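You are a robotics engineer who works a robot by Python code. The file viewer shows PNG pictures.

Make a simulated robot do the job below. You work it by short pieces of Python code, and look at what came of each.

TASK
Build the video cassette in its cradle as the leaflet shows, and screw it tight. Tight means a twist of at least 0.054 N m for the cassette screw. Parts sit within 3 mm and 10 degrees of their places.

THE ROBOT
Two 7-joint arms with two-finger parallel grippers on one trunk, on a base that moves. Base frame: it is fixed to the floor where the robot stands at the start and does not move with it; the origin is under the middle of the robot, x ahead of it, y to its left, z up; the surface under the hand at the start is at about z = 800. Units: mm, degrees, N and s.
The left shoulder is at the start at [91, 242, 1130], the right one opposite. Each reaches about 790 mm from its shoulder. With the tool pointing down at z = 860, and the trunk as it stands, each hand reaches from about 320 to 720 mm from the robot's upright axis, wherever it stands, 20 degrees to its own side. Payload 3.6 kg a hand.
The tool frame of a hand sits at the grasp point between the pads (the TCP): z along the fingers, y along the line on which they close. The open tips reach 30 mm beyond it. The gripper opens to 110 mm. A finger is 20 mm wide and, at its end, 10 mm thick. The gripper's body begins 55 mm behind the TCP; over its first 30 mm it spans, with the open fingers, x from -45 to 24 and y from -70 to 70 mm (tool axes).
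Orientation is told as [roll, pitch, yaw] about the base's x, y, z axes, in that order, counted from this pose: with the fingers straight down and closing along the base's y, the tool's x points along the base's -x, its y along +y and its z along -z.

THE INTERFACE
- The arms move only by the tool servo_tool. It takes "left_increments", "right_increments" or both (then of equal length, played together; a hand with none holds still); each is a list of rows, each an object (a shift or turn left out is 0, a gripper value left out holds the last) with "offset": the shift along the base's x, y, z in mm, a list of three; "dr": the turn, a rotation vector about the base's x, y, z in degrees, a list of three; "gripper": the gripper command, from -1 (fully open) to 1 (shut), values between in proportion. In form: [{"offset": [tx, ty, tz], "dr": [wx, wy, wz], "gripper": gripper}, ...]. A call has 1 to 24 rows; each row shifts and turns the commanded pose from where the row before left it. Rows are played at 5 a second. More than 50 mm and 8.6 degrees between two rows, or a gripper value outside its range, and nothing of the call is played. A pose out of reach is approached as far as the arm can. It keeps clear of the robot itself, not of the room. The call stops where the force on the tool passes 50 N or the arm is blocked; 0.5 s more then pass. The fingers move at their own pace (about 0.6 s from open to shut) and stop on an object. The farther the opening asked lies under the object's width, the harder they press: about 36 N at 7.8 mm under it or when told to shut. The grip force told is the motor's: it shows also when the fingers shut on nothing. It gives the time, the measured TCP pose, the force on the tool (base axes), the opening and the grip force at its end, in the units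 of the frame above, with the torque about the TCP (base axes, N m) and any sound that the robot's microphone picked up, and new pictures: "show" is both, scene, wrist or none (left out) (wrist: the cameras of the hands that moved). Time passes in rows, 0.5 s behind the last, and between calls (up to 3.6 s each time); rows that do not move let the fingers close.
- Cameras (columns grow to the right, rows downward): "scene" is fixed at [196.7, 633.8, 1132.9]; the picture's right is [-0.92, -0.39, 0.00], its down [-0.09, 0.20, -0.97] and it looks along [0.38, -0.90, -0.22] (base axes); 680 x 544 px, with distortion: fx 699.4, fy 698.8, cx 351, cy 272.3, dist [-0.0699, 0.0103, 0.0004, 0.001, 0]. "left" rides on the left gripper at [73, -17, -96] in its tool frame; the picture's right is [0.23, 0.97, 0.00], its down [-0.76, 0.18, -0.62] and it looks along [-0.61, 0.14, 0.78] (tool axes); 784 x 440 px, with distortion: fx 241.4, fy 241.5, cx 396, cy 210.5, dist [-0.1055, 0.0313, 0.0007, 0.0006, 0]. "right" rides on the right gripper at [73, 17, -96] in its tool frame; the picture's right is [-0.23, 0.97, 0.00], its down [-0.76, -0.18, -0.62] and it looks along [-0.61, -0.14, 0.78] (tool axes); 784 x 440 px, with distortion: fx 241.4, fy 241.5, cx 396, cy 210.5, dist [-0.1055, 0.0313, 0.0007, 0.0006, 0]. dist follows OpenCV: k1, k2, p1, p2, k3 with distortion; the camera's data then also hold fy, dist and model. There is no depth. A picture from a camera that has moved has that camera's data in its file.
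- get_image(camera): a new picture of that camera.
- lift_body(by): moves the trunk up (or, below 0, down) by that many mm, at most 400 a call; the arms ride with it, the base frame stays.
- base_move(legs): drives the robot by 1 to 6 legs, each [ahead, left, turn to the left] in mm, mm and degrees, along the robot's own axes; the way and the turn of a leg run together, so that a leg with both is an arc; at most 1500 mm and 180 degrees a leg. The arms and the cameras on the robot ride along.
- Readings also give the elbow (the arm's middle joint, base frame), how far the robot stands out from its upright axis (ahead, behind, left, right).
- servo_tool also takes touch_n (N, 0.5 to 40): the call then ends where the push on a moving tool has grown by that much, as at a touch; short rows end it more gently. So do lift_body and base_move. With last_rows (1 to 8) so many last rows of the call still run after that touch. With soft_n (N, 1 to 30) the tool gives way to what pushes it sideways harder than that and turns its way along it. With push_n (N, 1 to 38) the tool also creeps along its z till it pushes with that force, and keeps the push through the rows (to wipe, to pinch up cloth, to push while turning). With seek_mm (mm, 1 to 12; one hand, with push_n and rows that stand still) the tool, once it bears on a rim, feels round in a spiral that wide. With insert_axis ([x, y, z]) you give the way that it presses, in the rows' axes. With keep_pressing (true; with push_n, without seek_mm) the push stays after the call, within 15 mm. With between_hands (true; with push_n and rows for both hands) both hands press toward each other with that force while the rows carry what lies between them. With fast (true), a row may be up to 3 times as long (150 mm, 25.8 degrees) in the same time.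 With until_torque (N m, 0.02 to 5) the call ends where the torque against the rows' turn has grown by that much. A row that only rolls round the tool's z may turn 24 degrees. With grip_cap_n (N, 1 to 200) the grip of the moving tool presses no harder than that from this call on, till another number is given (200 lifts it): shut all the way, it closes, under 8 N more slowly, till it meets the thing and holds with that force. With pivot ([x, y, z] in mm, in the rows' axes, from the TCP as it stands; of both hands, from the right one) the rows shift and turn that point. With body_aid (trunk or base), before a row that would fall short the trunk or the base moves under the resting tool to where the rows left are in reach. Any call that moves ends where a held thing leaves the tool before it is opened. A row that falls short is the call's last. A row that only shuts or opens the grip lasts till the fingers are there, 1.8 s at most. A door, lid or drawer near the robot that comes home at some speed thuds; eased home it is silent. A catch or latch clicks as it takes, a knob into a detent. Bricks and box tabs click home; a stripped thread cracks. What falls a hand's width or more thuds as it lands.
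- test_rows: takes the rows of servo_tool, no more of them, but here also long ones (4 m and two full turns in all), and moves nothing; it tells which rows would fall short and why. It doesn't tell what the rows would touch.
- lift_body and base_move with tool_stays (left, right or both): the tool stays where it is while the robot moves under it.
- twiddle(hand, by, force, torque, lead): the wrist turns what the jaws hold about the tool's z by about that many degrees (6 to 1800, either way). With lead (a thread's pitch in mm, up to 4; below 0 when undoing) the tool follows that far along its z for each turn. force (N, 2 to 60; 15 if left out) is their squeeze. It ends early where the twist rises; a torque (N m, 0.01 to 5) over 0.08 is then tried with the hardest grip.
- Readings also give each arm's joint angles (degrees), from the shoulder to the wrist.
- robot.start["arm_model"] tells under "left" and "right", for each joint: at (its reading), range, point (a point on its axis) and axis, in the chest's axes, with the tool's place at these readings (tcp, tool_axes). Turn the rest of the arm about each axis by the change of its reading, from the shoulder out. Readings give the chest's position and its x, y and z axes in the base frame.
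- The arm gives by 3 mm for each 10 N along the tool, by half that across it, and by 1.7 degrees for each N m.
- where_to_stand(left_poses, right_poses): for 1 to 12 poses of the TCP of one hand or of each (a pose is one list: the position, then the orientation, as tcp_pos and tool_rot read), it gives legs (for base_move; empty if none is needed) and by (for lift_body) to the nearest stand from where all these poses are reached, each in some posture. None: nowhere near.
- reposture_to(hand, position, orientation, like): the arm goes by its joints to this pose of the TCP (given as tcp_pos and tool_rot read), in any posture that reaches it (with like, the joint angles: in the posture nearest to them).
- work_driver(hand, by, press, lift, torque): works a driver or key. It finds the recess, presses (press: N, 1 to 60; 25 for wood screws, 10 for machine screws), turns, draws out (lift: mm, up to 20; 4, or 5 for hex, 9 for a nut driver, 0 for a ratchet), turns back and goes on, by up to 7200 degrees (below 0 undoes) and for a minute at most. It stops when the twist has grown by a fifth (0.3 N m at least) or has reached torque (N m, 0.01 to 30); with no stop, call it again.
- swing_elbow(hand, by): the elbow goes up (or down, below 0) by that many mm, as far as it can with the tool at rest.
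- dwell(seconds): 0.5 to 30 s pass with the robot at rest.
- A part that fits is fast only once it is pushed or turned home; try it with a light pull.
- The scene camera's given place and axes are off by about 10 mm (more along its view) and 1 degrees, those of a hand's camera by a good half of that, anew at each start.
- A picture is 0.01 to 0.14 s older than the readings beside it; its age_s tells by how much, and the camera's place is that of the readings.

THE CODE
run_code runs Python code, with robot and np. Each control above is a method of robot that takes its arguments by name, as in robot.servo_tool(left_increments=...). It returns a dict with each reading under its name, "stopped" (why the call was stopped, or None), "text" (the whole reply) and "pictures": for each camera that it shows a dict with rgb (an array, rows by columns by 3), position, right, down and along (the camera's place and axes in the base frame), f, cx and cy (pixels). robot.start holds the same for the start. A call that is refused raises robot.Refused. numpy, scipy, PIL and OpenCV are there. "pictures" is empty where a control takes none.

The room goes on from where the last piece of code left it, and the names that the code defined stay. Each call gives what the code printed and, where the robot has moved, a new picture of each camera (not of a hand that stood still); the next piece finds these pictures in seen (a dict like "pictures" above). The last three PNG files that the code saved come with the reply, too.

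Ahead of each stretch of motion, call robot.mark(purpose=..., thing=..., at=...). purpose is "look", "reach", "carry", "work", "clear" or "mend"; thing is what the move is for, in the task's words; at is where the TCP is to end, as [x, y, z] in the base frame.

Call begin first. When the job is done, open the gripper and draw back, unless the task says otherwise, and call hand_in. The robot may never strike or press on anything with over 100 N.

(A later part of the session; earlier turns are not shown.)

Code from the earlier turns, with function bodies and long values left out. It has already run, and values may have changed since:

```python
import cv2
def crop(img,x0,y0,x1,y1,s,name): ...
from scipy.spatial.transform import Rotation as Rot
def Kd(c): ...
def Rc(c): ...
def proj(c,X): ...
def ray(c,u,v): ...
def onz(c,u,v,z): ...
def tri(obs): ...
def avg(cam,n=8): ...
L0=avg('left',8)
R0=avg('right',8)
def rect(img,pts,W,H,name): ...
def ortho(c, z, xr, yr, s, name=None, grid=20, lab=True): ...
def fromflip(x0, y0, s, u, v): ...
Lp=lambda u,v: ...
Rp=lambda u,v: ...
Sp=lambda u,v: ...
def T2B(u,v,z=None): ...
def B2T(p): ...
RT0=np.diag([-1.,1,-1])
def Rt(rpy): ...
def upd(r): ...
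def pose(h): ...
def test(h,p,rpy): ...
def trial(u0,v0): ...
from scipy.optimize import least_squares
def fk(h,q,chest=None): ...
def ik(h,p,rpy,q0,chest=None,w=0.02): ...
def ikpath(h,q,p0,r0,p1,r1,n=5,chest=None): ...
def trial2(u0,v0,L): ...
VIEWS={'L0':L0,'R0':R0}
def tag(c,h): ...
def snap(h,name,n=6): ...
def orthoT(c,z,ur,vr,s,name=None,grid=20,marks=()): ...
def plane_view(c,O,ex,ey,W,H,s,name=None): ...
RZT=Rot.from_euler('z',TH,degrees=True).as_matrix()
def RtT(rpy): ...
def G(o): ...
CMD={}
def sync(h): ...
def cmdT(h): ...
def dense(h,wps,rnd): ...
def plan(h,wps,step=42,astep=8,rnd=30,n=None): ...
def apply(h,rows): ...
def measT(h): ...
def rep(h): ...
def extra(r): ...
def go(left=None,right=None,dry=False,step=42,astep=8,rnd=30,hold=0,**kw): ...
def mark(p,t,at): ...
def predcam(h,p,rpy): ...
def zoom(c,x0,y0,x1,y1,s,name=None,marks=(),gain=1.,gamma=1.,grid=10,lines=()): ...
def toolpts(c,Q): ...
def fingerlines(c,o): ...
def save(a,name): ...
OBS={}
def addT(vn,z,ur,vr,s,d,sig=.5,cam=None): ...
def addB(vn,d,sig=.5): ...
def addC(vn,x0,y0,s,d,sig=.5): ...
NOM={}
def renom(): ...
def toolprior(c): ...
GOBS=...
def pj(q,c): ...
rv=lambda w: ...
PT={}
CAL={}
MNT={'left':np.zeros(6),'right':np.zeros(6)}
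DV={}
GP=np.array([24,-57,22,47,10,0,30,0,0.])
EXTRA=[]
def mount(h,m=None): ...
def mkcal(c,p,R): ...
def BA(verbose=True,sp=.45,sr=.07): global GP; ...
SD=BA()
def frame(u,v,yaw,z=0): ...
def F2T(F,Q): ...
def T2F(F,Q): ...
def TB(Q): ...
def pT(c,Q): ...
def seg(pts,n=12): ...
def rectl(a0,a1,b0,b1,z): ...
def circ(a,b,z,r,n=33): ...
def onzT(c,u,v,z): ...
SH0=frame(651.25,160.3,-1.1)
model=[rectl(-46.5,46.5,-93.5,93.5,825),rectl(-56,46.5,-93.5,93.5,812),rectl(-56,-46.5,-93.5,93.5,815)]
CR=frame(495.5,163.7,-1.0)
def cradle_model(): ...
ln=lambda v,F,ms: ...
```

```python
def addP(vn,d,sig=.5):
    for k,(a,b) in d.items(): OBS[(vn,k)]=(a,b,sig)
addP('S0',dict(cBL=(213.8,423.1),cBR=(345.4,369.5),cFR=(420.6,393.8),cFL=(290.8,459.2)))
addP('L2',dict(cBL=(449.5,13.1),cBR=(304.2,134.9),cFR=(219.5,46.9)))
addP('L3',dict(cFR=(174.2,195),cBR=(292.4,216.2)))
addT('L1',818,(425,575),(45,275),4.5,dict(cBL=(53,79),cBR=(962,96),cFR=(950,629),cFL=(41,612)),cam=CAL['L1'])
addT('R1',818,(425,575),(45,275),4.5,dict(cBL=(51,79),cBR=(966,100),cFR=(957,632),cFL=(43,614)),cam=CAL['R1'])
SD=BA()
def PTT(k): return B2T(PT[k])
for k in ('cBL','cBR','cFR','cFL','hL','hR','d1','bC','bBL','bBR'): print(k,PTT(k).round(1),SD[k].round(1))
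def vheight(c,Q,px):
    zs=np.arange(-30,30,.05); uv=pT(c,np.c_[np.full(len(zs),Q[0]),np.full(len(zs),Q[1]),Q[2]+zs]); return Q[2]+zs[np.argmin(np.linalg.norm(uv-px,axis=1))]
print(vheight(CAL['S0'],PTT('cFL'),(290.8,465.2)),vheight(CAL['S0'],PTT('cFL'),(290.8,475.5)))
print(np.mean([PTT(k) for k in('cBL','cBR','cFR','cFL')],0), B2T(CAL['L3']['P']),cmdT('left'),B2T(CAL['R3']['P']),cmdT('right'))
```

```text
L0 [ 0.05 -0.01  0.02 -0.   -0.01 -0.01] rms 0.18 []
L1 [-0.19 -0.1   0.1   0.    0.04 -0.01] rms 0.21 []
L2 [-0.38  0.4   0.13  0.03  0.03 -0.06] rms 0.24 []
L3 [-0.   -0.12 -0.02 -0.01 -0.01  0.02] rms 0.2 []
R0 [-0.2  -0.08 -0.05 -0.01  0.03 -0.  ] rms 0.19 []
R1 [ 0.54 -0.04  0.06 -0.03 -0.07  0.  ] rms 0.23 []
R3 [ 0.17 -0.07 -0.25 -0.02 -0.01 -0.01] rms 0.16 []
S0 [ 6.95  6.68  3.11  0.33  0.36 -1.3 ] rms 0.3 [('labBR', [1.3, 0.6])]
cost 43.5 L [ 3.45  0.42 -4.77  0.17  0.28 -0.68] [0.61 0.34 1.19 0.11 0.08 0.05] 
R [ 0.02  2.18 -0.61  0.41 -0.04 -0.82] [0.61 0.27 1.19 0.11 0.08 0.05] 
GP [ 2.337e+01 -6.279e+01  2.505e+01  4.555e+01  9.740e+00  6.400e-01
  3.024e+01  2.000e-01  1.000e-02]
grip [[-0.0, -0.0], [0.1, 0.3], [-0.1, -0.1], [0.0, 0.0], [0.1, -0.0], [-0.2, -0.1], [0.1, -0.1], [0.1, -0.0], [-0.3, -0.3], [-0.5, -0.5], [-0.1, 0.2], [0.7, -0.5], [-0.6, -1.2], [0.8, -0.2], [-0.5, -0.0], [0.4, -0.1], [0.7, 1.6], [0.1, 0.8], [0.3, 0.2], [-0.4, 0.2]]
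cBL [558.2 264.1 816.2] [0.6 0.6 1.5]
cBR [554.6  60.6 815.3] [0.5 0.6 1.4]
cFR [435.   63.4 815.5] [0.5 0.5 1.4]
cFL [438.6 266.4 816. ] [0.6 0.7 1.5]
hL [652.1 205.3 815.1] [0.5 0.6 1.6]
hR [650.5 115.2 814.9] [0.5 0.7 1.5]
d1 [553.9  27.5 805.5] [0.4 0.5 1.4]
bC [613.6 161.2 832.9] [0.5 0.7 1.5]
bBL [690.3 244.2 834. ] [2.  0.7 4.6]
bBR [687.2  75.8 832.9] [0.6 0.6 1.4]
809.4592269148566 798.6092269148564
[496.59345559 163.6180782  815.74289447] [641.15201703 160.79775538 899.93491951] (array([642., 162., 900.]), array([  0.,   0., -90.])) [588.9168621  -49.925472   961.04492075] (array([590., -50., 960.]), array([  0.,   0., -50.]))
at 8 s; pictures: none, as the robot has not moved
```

```python
def setcmd(h,vn): CMD[h]=[CAL[vn]['P'].copy(),CAL[vn]['R'].copy()]
setcmd('left','L3'); setcmd('right','R3')
CR=frame(496.6,163.6,-1.0)
def grip(h,o,cap=None,n=1,**kw):
    if cap: kw['grip_cap_n']=cap
    r=upd(robot.servo_tool(**{h+'_increments':[{'gripper':G(o)}]+[{}]*(n-1)},**kw)); extra(r); rep(h); return r
def quick(h,name,n=6):
    c=snap(h,name,n); p,R=toolprior(c); CAL[name]=mkcal(c,p,R); return CAL[name]
mark('reach','bottom shell',(651.3,160.2,847.5))
go(left=[((651.3,160.2,872),(0,0,-91.1)),((651.3,160.2,847.5),)],step=18,rnd=12)
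c=quick('left','L4')
zoom(c,270,0,560,270,4.5,'a.png',gamma=.7,lines=ln('L4',SH0,model));
```

```text
>> left joints allow a turn about the tool's z of: [190.0, -170.0]
left meas [651.  161.2 848.2] [  0.1   0.3 -90.9] cmd [651.3 160.2 847.5] [  0.    0.  -91.1] F [-0.4  0.2  0.1] open 109.8 grip 0.0 q [83.9, 14.6, -80.5, 78.6, 108.6, -111.7, 7.8]
at 9 s; pictures: scene, left, a.png
```

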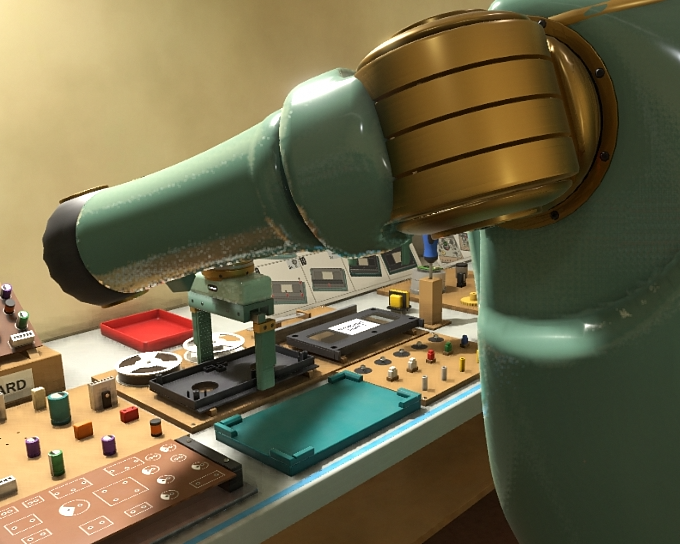

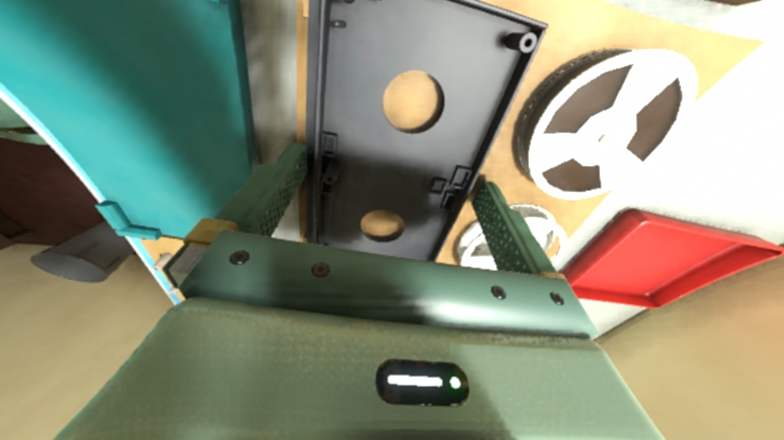

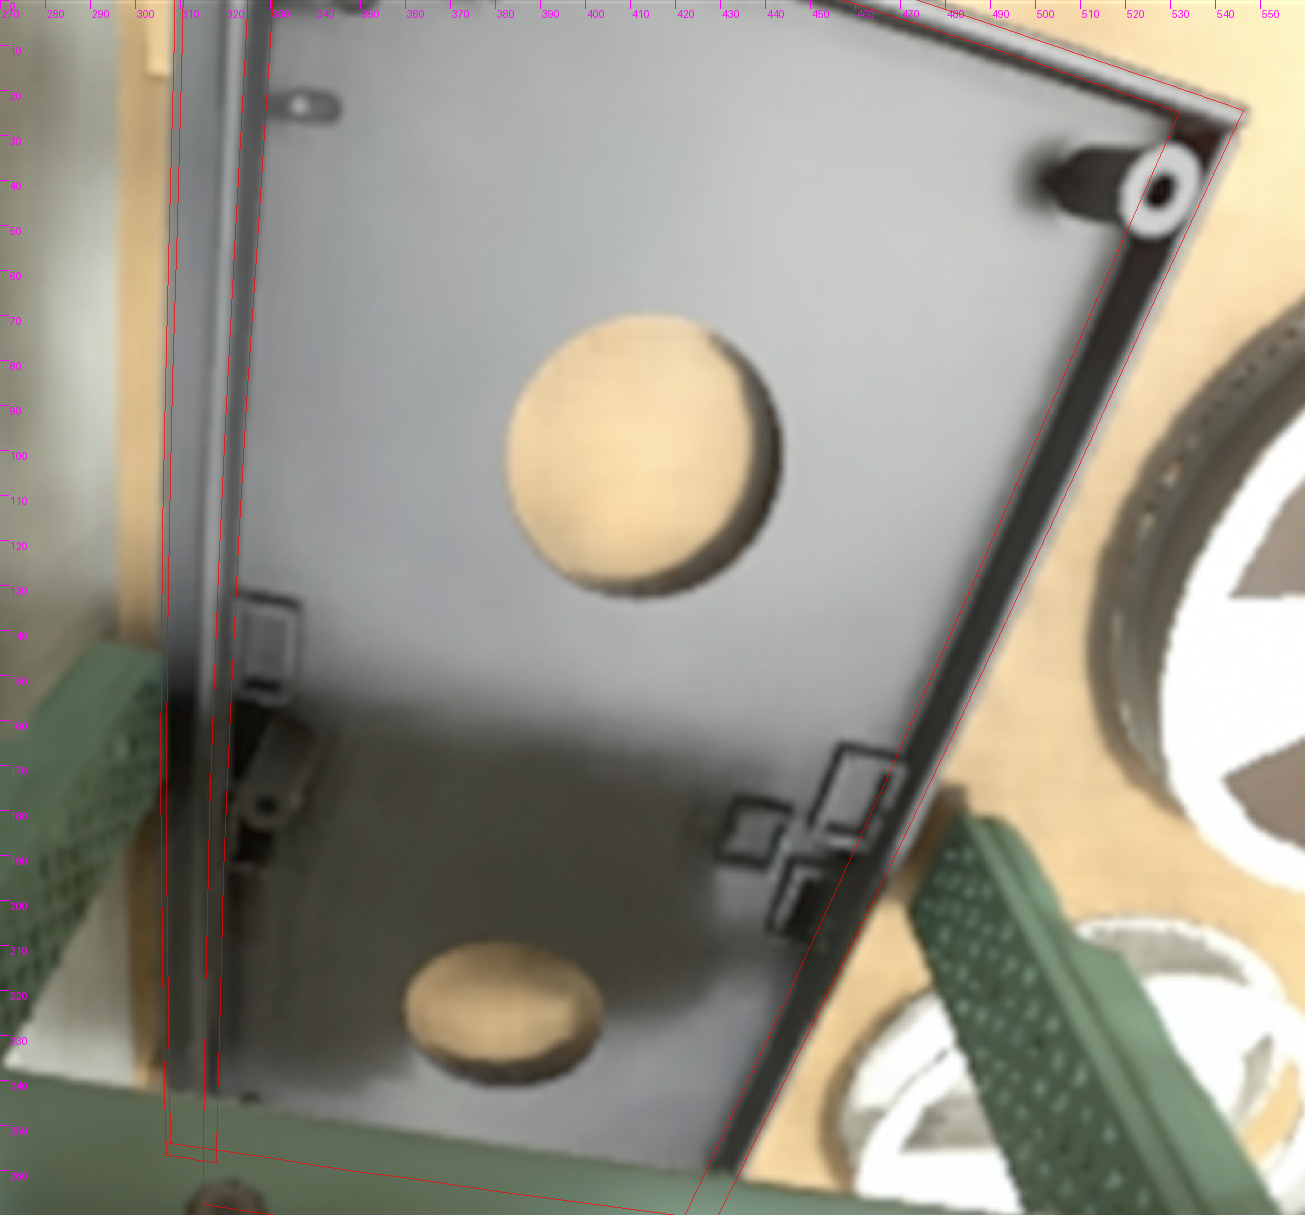

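```python
grip('left',0,cap=22)
c=quick('left','L5')
zoom(c,270,0,560,270,4.5,'a.png',gamma=.7,lines=ln('L5',SH0,model));
```

```text
>> left joints allow a turn about the tool's z of: [190.0, -170.0]
left meas [651.3 160.9 848.2] [  0.    0.3 -91. ] cmd [651.3 160.2 847.5] [  0.    0.  -91.1] F [-0.2 -0.5  2.2] open 94.4 grip 21.4 q [84.0, 14.5, -80.5, 78.4, 108.6, -111.7, 7.6]
at 10 s; pictures: scene, left, a.png
```

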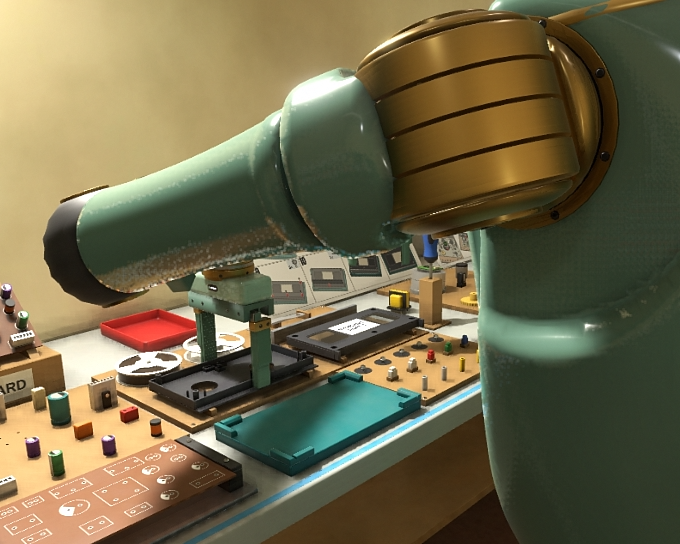

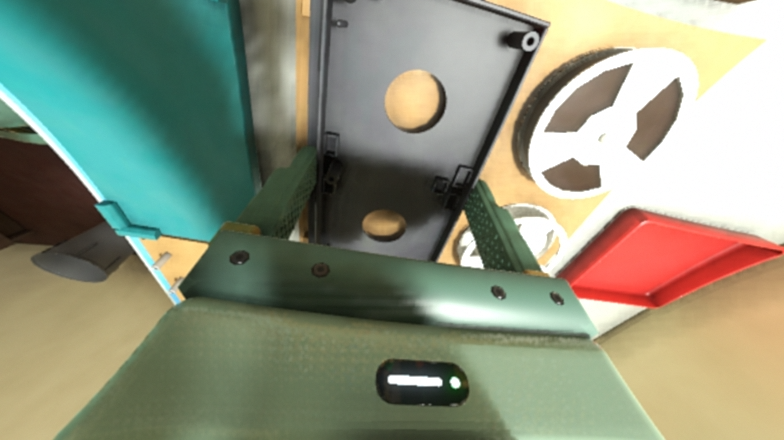

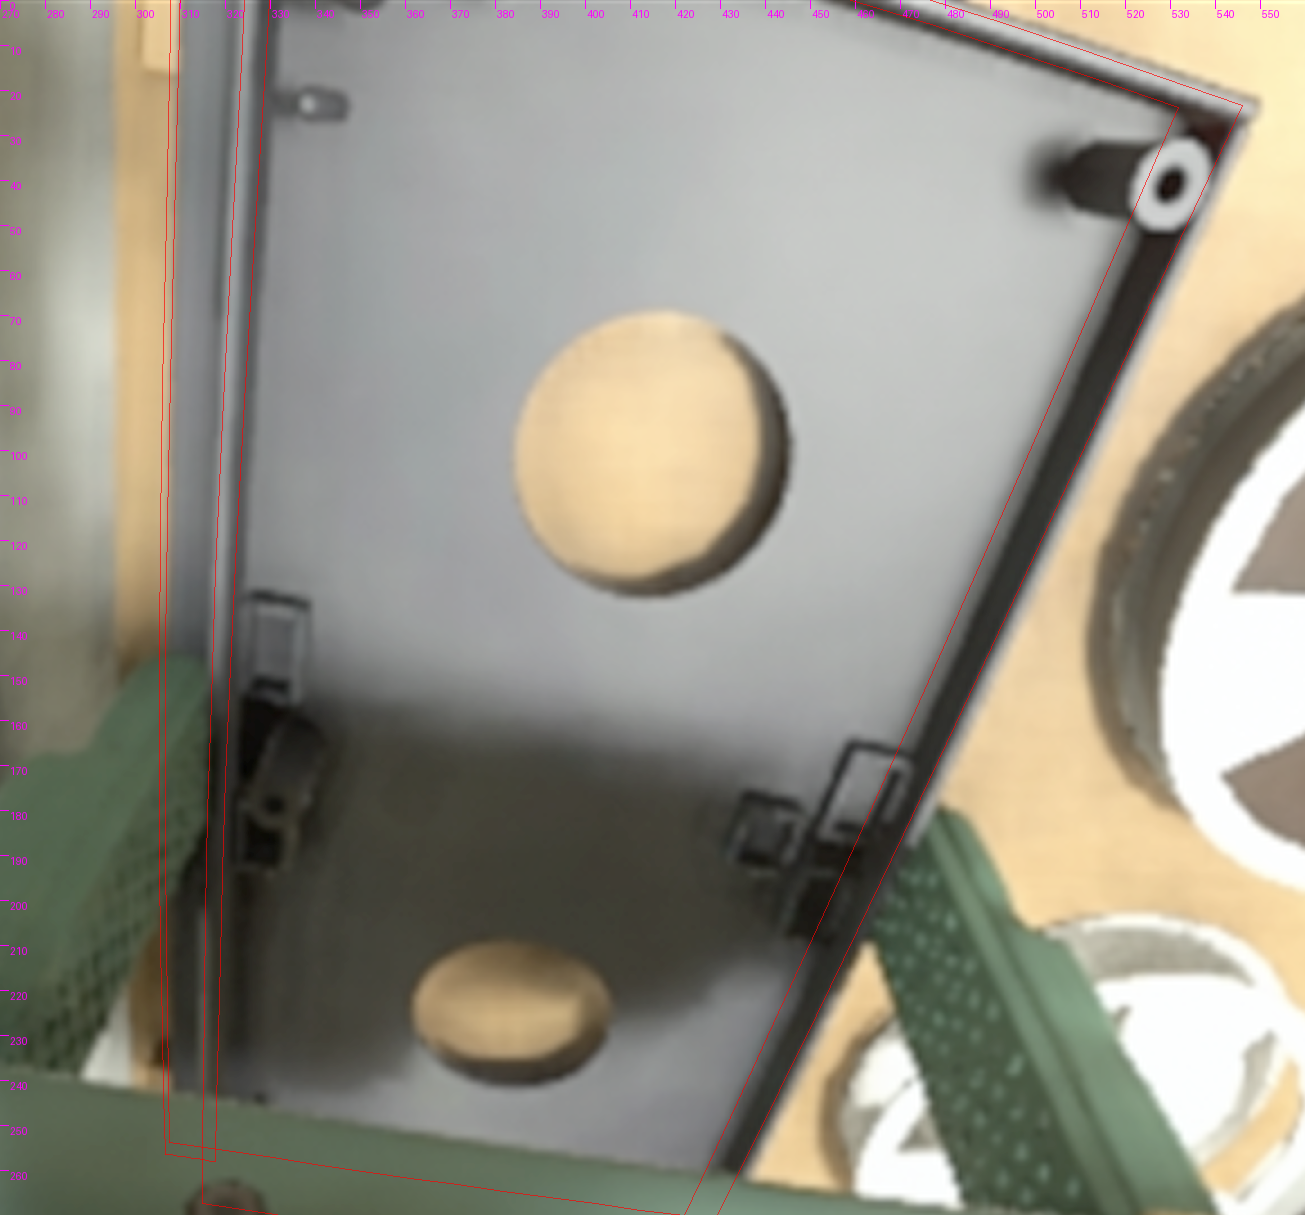

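```python
mark('carry','bottom shell',(500.5,163.9,846))
go(left=[((651.3,160.2,885),),((500.5,163.9,885),(0,0,-91.0)),((500.5,163.9,856),)],step=30,rnd=25)
c=quick('left','L6'); S6=avg('scene',6)
def scal(c,name):
    CAL[name]=dict(CAL['S0'],rgb=c['rgb']); return CAL[name]
scal(S6,'S6')
def cradle_model():
    m=[rectl(-59.8,59.8,-101.7,101.7,809.7)]
    for a in(-1,1):
        for b in(-1,1):
            m.append(seg([[a*59.8,b*101.7,815.7],[a*59.8,b*70.5,815.7],[a*52.8,b*70.5,815.7],[a*52.8,b*94.7,815.7],[a*29,b*94.7,815.7],[a*29,b*101.7,815.7],[a*59.8,b*101.7,815.7]]))
    return m
zoom(c,280,0,570,270,4.5,'a.png',gamma=.7,lines=ln('L6',CR,cradle_model()))
zoom(S6,208,345,428,482,6.5,'b.png',gamma=.8);
```

```text
>> left joints allow a turn about the tool's z of: [230.0, -140.0]
left meas [500.1 165.  856.9] [  0.    0.3 -91. ] cmd [500.5 163.9 856. ] [  0.   0. -91.] F [ 0.4  0.8 -1. ] open 94.4 grip 21.8 q [85.5, 24.1, -89.1, 116.5, 111.0, -112.0, 37.5]
at 12 s; pictures: scene, left, a.png, b.png
```

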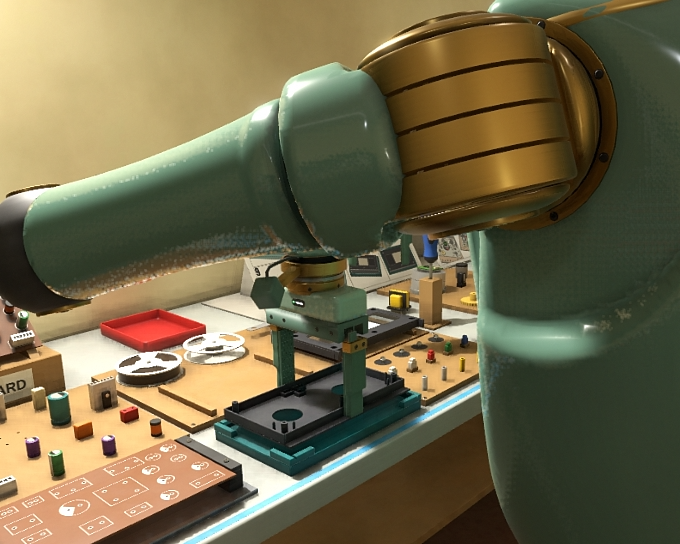

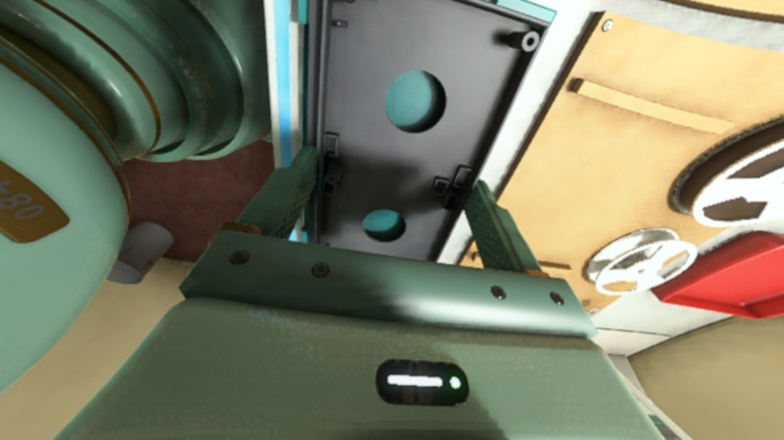

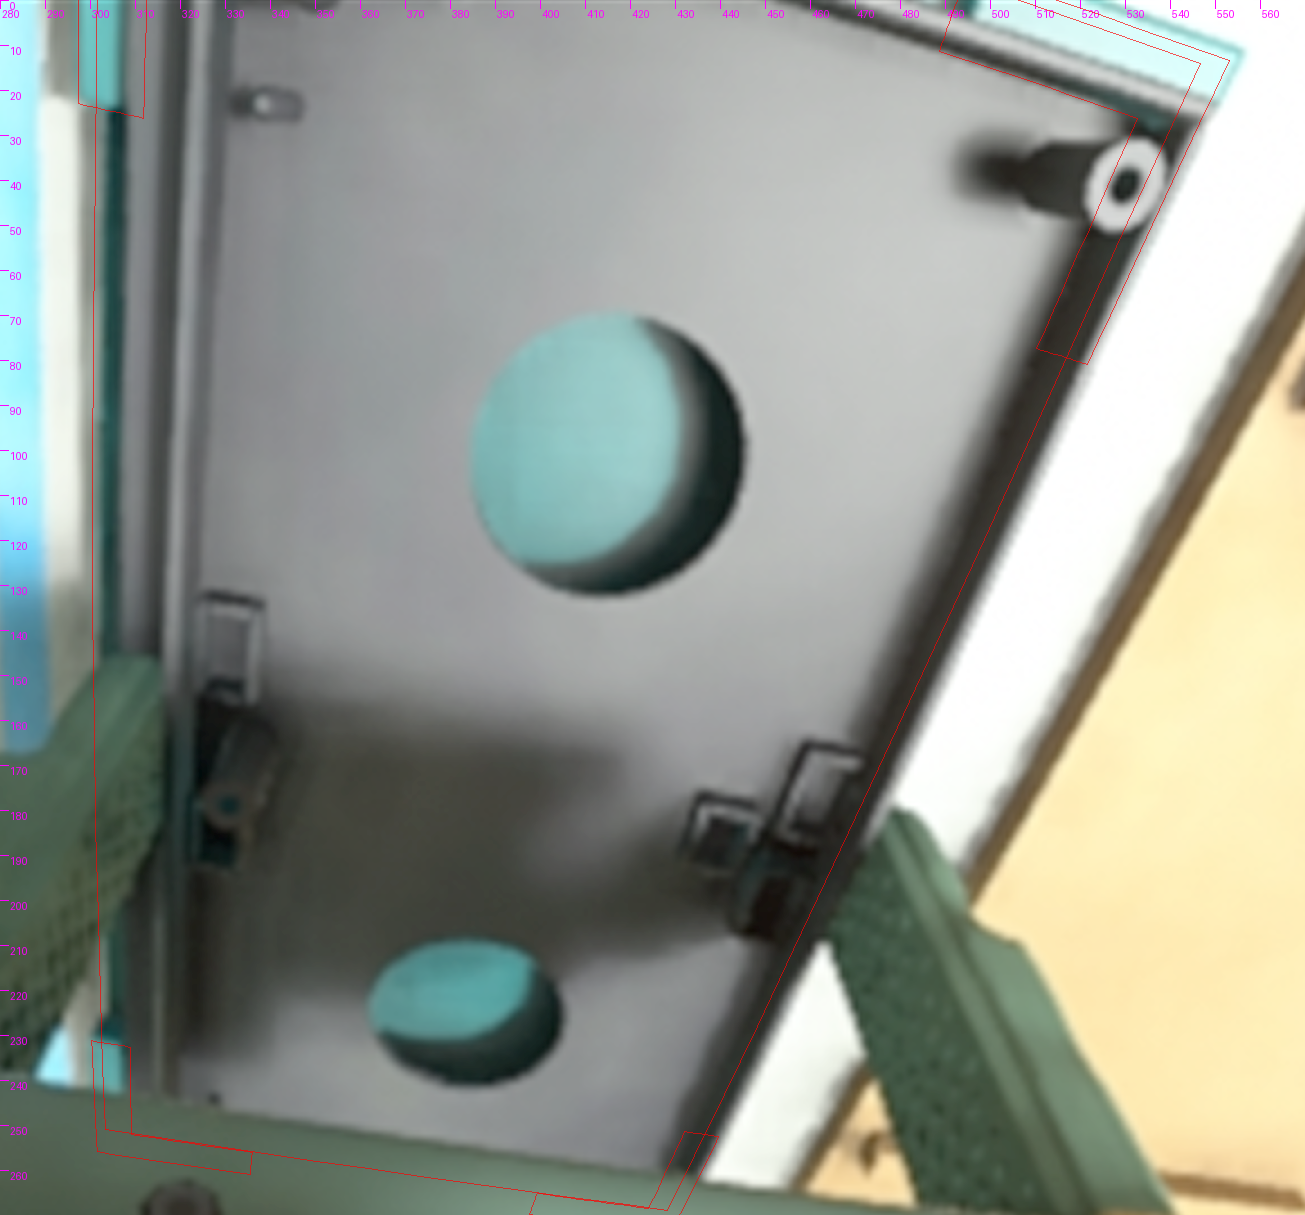

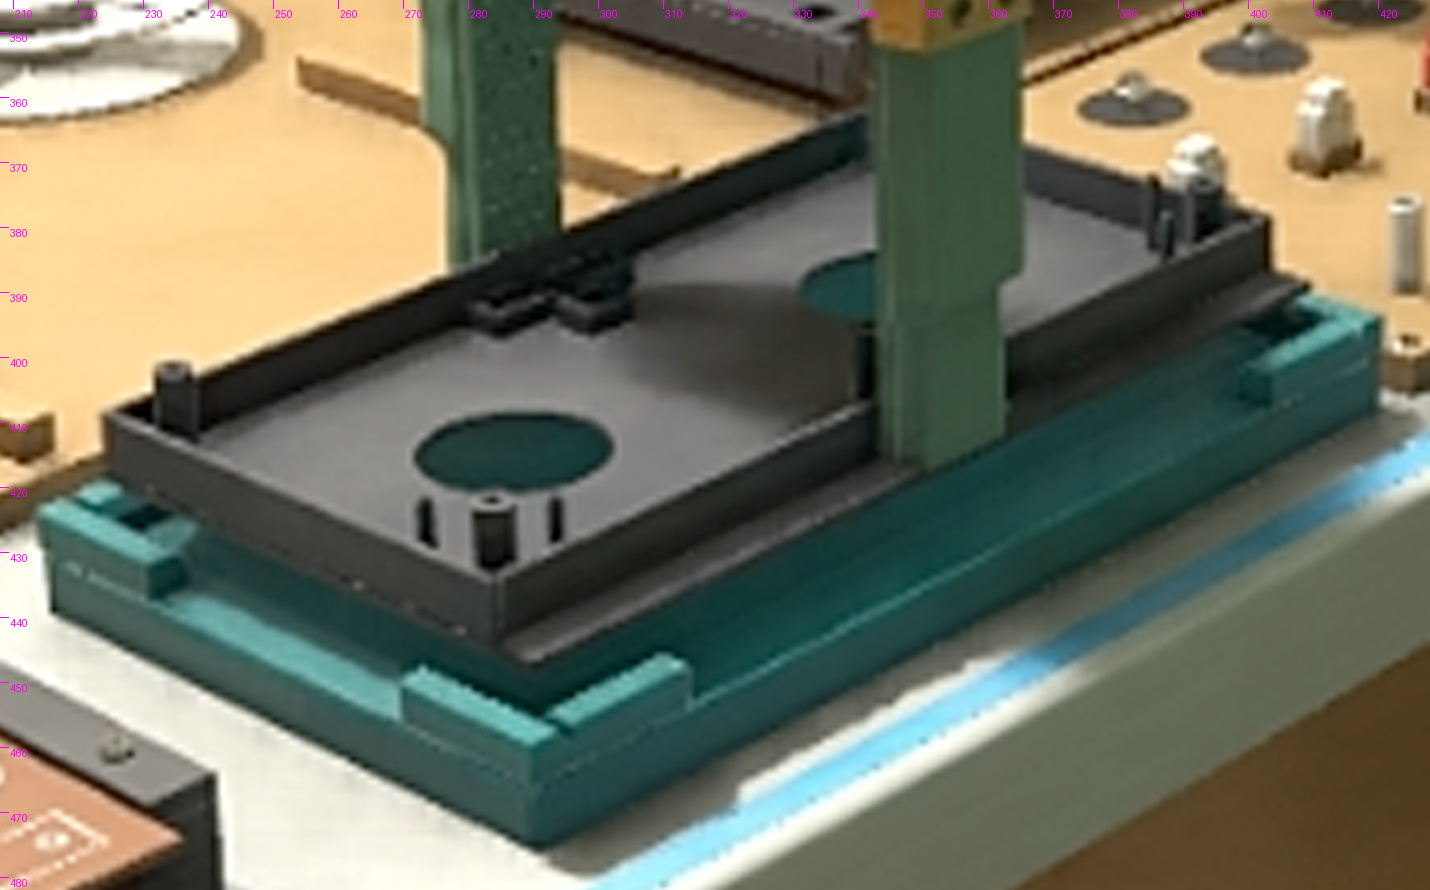

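```python
def sample(c,Q):
    uv=pT(c,Q.reshape(-1,3)).astype(np.float32)
    o=cv2.remap(c['rgb'].astype(np.float32),uv[:,0].reshape(Q.shape[0],-1),uv[:,1].reshape(Q.shape[0],-1),cv2.INTER_CUBIC)
    ok=((uv[:,0]>1)&(uv[:,0]<c['rgb'].shape[1]-2)&(uv[:,1]>1)&(uv[:,1]<c['rgb'].shape[0]-2)).reshape(Q.shape[0],-1).all(1)
    return o,ok
def fitcirc(c,Q,R,w=2.,it=3,fixR=False,ang=None,outer=False):
    Q=np.array(Q,float); t=np.radians(np.arange(0,360,6.) if ang is None else ang)
    for i in range(it):
        rr=np.linspace(R-w,R+w,41)
        Pq=np.stack([Q[0]+np.cos(t)[:,None]*rr,Q[1]+np.sin(t)[:,None]*rr,np.full((len(t),41),Q[2])],-1)
        o,ok=sample(c,Pq); o=np.sqrt(np.clip(o,1,None)); g=np.linalg.norm(o[:,4:]-o[:,:-4],axis=2); j=g.argmax(1); r_=rr[2:-2][j]; m=ok&(j>0)&(j<36)
        E=np.c_[np.cos(t)*r_,np.sin(t)*r_][m]
        s=least_squares(lambda x:np.linalg.norm(E-x[:2],axis=1)-(R if fixR else x[2]),[0,0,R],loss='cauchy',f_scale=.15)
        Q[:2]+=s.x[:2]; R=R if fixR else s.x[2]; w=max(w*.7,1.)
    return Q,R,np.median(np.abs(s.fun)),m.mean()
for v in ('L2','L3','L4'):
    for k in('hL','hR'):
        Q,R,e,fr=fitcirc(CAL[v],PTT(k),16.4,1.5); print(v,k,Q.round(2),round(R,2),round(e,2),fr); OBS[(v,k)]=tuple(pT(CAL[v],Q)[0])+(.3,)
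addP('L4',dict(bBL=(527.5,41.8),bC=(329,178.8)))
addP('L6',dict(cBL=(556.3,10.8)))
save(np.hstack([zoom(CAL['L6'],588,5,628,45,12,marks=pT(CAL['L6'],PTT('sA')),grid=5),zoom(CAL['L4'],85,185,175,245,8,marks=pT(CAL['L4'],PTT('cFR')))]),'a.png')
for v in('L6','S6'):
    print(v,fitcirc(CAL[v],[502.3,208.5,823.5],16.4,2.5))
print(fitcirc(CAL['L6'],[500.7,118.5,823.5],16.4,2.5))
X,e=tri([(CAL['L6'],530.2,40.9),(CAL['S6'],234.8,401.8)]); print(B2T(X),e)
for n,px,z in (('BL',(223.8,408.8),833.3),('FL',(284.6,434.1),833.3),('FR',(403.4,378.5),833.3),('lipFL',(290,446.4),822.3),('lipFR',(409.7,389),822.3)): print(n,T2F(CR,onzT(CAL['S6'],*px,z)).round(1))
```

```text
L2 hL [652.02 205.71 815.12] 16.28 0.25 0.9833333333333333
L2 hR [650.19 115.73 814.94] 16.14 0.39 0.95
L3 hL [652.23 205.56 815.12] 16.28 0.21 1.0
L3 hR [650.41 115.36 814.94] 16.22 0.17 0.9666666666666667
L4 hL [652.41 205.57 815.12] 16.28 0.14 1.0
L4 hR [650.76 115.03 814.94] 16.47 0.19 0.9833333333333333
L6 (array([502.03614804, 210.34298726, 823.5       ]), np.float64(16.19822026584054), np.float64(0.15797736707111731), np.float64(1.0))
S6 (array([501.52252007, 210.73102708, 823.5       ]), np.float64(15.977900394397867), np.float64(0.25601499601796895), np.float64(0.9166666666666666))
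(array([500.58277084, 120.7369941 , 823.5       ]), np.float64(16.08082192179347), np.float64(0.18713595801403304), np.float64(1.0))
[540.39705268 249.14483595 840.58093219] [array([-1.8,  0.8]), array([-0.6, -0.2])]
BL [ 49.5  95.  833.3]
FL [-43.5  93.2 833.3]
FR [-43.  -90.8 833.3]
lipFL [-50.   92.9 822.3]
lipFR [-51.4 -91.7 822.3]
at 12 s; pictures: a.png
```

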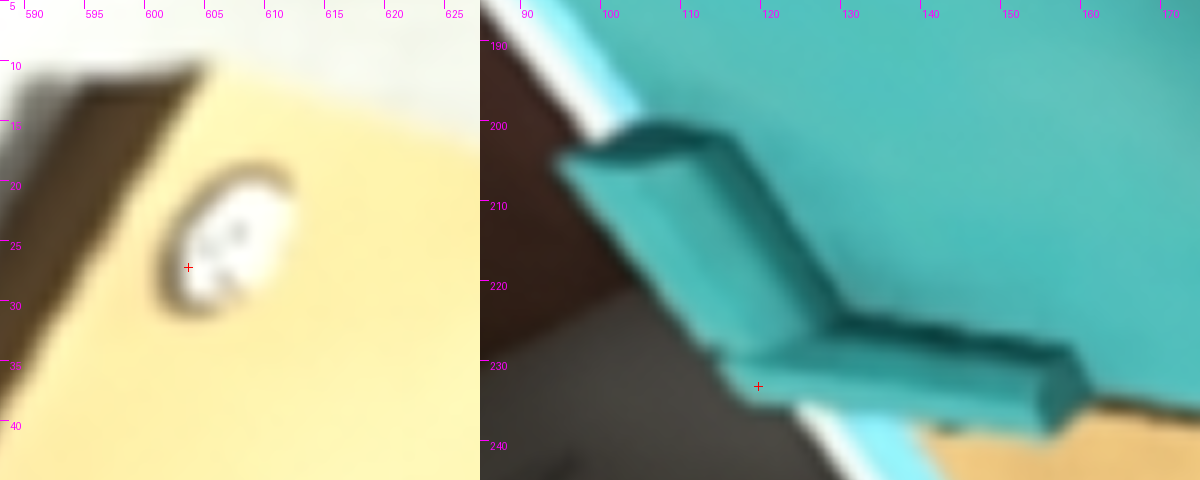

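```python
addP('L6',dict(sA=(607.2,25.2)),.7); addP('L4',dict(cFR=(118.5,235.3)),.7)
def fitdisc(v,k,R=11.5,sig=.3,ang=None):
    Q,R,e,fr=fitcirc(CAL[v],PTT(k),R,1.8,ang=ang); OBS[(v,k)]=tuple(pT(CAL[v],Q)[0])+(sig,); return (Q-PTT(k)).round(2)[:2],round(R,2),round(e,2),round(fr,2)
for v in('R3','L1','R1'):
    print(v,[fitdisc(v,'d%d'%i) for i in range(1,6)])
# the held shell's features, seen by the hand camera and the scene camera
VIEWS['S6']=None; del VIEWS['S6']
for v,vv in(('L6','L6'),('S6','S0')):
    Q=fitcirc(CAL[v],[502,210.3,823.5],16.2,1.5)[0]; OBS[(vv,'hL6')]=tuple(pT(CAL[v],Q)[0])+(.3,)
addP('L6',dict(bBL6=(530.2,40.9))); addP('S0',dict(bBL6=(234.8,401.8)))
SD=BA()
CAL['S6']=dict(CAL['S0'],rgb=S6['rgb'])
for k in ('cBL','cBR','cFR','cFL','hL','hR','hL6','bBL','bBL6','d1'): print(k,PTT(k).round(1),SD[k].round(1))
print(np.mean([PTT(k) for k in('cBL','cBR','cFR','cFL')],0))
print(fitcirc(CAL['L6'],[500.7,120,PTT('hL6')[2]],16.2,2))
for v in('L4','L6'): print(v,B2T(CAL[v]['P']),Rot.from_matrix(RZT.T@CAL[v]['R']@RT0).as_euler('xyz',degrees=True))
```

```text
R3 [(array([0.31, 0.07]), np.float64(11.73), np.float64(0.11), np.float64(0.7)), (array([ 0.02, -0.16]), np.float64(11.56), np.float64(0.18), np.float64(1.0)), (array([0.22, 0.13]), np.float64(11.47), np.float64(0.21), np.float64(1.0)), (array([0.1 , 0.17]), np.float64(11.37), np.float64(0.26), np.float64(0.98)), (array([0.18, 0.32]), np.float64(11.42), np.float64(0.24), np.float64(0.98))]
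L1 [(array([ 0.29, -0.13]), np.float64(11.33), np.float64(0.28), np.float64(0.97)), (array([0.02, 0.56]), np.float64(11.06), np.float64(0.24), np.float64(0.9)), (array([-0.44,  0.22]), np.float64(11.01), np.float64(0.29), np.float64(0.97)), (array([0.18, 0.34]), np.float64(11.44), np.float64(0.3), np.float64(0.92)), (array([ 0.32, -0.23]), np.float64(11.28), np.float64(0.3), np.float64(0.97))]
R1 [(array([-0.01, -0.14]), np.float64(11.24), np.float64(0.29), np.float64(0.9)), (array([0.33, 0.46]), np.float64(11.12), np.float64(0.24), np.float64(0.95)), (array([-0.03, -0.16]), np.float64(11.49), np.float64(0.31), np.float64(0.9)), (array([-0.24, -0.07]), np.float64(11.29), np.float64(0.32), np.float64(0.97)), (array([-0.33, -0.16]), np.float64(11.05), np.float64(0.45), np.float64(0.93))]
L0 [ 0.1  -0.01  0.04 -0.   -0.02 -0.  ] rms 0.18 []
L1 [-0.22 -0.13  0.13  0.01  0.05  0.01] rms 0.23 []
L2 [-0.34  0.48  0.31  0.04  0.03 -0.06] rms 0.29 [('cFR', [-1.2, 0.6])]
L3 [ 0.1   0.03  0.12 -0.01  0.01  0.04] rms 0.19 []
L4 [-0.14  0.03 -0.33  0.01 -0.03 -0.03] rms 0.33 []
L6 [-0.09 -0.45 -0.32 -0.02  0.01 -0.02] rms 0.13 []
R0 [-0.16 -0.09 -0.02 -0.01  0.02 -0.01] rms 0.19 []
R1 [ 0.57 -0.05  0.13 -0.01 -0.08 -0.01] rms 0.23 []
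R3 [ 0.17  0.18 -0.07 -0.01 -0.01 -0.01] rms 0.14 []
S0 [ 6.8   5.64  5.39  0.48  0.4  -1.33] rms 0.29 [('labBR', [1.4, 0.5])]
cost 51.1 L [ 3.18  0.53 -4.41  0.17  0.31 -0.7 ] [0.55 0.33 1.17 0.09 0.08 0.05] 
R [-0.22  2.03 -0.31  0.4  -0.08 -0.83] [0.56 0.26 1.17 0.1  0.08 0.05] 
GP [ 2.337e+01 -6.264e+01  2.492e+01  4.531e+01  9.710e+00  5.100e-01
  3.021e+01  1.900e-01 -4.000e-02]
grip [[-0.0, 0.0], [0.2, 0.3], [-0.1, -0.1], [-0.0, 0.0], [0.1, 0.0], [-0.2, -0.0], [0.1, -0.1], [0.1, -0.1], [-0.4, -0.3], [-0.6, -0.5], [-0.0, 0.2], [0.7, -0.5], [-0.6, -1.2], [0.9, -0.2], [-0.6, -0.0], [0.3, -0.1], [0.6, 1.6], [-0.0, 0.8], [0.4, 0.1], [-0.3, 0.1]]
cBL [558.3 264.3 816.8] [0.5 0.5 1.4]
cBR [554.8  60.7 815.5] [0.4 0.6 1.3]
cFR [435.3  63.5 815.9] [0.4 0.5 1.3]
cFL [438.8 266.2 816.6] [0.5 0.6 1.4]
hL [652.2 205.5 815.4] [0.4 0.5 1.4]
hR [650.5 115.5 815.1] [0.3 0.6 1.3]
hL6 [502.2 209.9 823.7] [0.4 0.5 1.4]
bBL [690.  244.1 834.3] [1.8 0.6 4.1]
bBL6 [540.6 248.7 840.9] [0.6 0.5 1.5]
d1 [554.2  27.6 805.5] [0.4 0.4 1.3]
[496.80054513 163.6518094  816.17903691]
(array([500.48771949, 120.74654988, 823.68134884]), np.float64(16.01041676140644), np.float64(0.1753765283058204), np.float64(0.9833333333333333))
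L4 [651.48299354 160.81194853 848.00885167] [  0.09762057   0.36337269 -91.01210095]
L6 [500.58852304 164.75612381 856.08843113] [-2.59486279e-02  3.41957588e-01 -9.10319870e+01]
at 12 s; pictures: none, as the robot has not moved
```

```python
setcmd('left','L6'); p,r_=cmdT('left')
mark('carry','bottom shell',(p[0],p[1]-1.6,845))
go(left=[((p[0],p[1]-1.6,853.5),),((p[0],p[1]-1.6,843.5),)],step=3,rnd=1,touch_n=5)
c=quick('left','L7'); S7=scal(avg('scene',4),'S7')
zoom(S7,208,345,428,482,6.5,'b.png',gamma=.8);
```

```text
>> left joints allow a turn about the tool's z of: [230.0, -140.0]
left meas [502.2 163.  844.6] [  0.    0.3 -91.2] cmd [500.6 163.2 843.5] [ -0.    0.3 -91. ] F [0.1 2.5 2. ] open 94.4 grip 21.4 q [83.8, 23.7, -89.6, 115.4, 108.6, -111.3, 36.5]
at 14 s; pictures: scene, left, b.png
```

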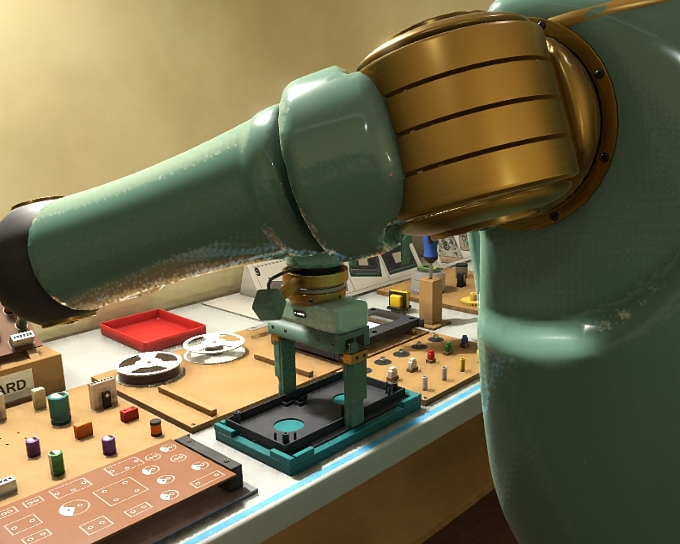

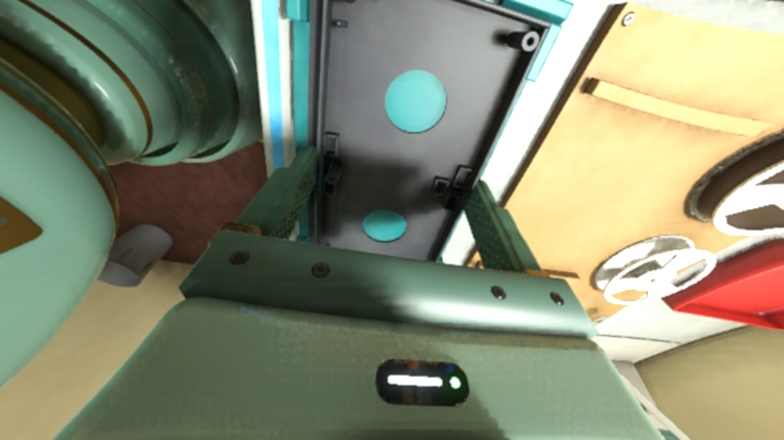

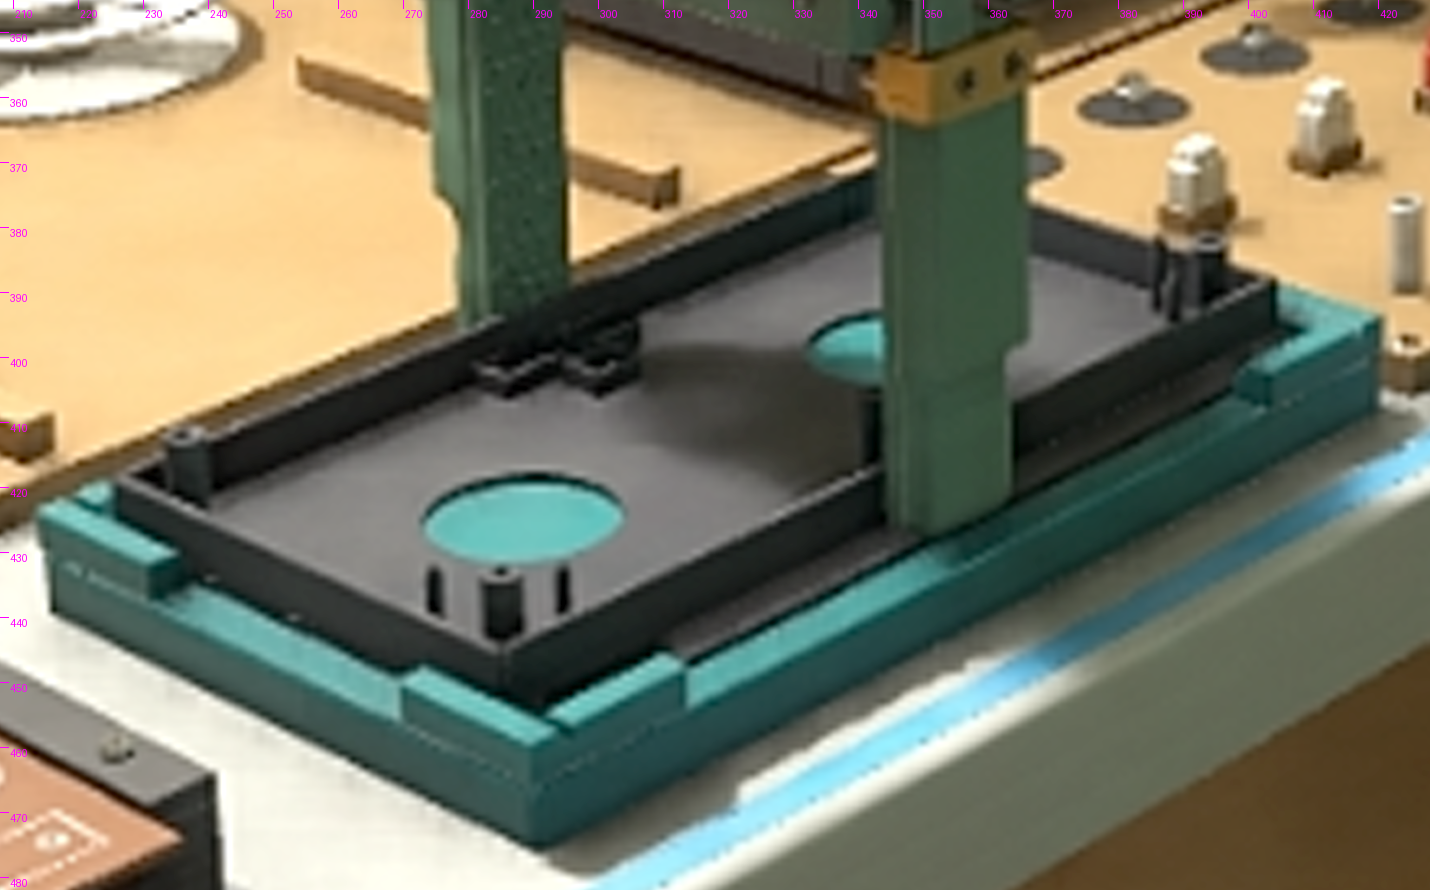

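```python
mark('clear','bottom shell',(690,290,1000))
grip('left',106)
p,r_=cmdT('left')
lw=[((p[0],p[1],900),),((690,290,1000),(0,0,-90),110)]
rw=[((458.5,-50.7,885),(0,0,0),20)]
go(left=lw,right=rw,dry=True)
mark('reach','yellow sleeve',(458.5,-50.7,846))
go(left=lw,right=rw)
quick('left','L8'); c=quick('right','R4'); S8=scal(avg('scene',8),'S8')
zoom(c,250,20,600,260,4,'a.png',gamma=.8,marks=pT(c,[PTT(k) for k in('g1','g2','y1','y2','d1','d2','d3','d4','d5','cFR','cBR','sB')]));
```

```text
>> left joints allow a turn about the tool's z of: [230.0, -140.0]
left meas [501.3 161.5 843.5] [ -0.1   0.3 -91. ] cmd [500.6 163.2 843.5] [ -0.    0.3 -91. ] F [0.7 1.4 1.8] open 106.4 grip 0.0 q [83.8, 23.7, -89.5, 115.2, 108.8, -111.2, 36.5]
9 rows every row is in reach
  >> left joints allow a turn about the tool's z of: [200.0, -210.0]
  >> right joints allow a turn about the tool's z of: [320.0, -60.0]
left meas [693.5 289.3 998.2] [  0.   -0.1 -90.1] cmd [ 690.  290. 1000.] [  0.   0. -90.] F [ 0.2  0.6 -0.3] open 110.2 grip 0.1 q [101.3, 29.6, -78.1, 78.4, 132.3, -126.7, 3.3]
right meas [459.3 -51.3 883.5] [-0.   0.1 -0. ] cmd [458.5 -50.7 885. ] [0. 0. 0.] F [ 0.5 -0.3  0.3] open 20.1 grip 0.1 q [94.4, 46.6, -95.0, 135.9, -133.5, 104.5, -123.2]
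at 17 s; pictures: scene, right, left, a.png
```

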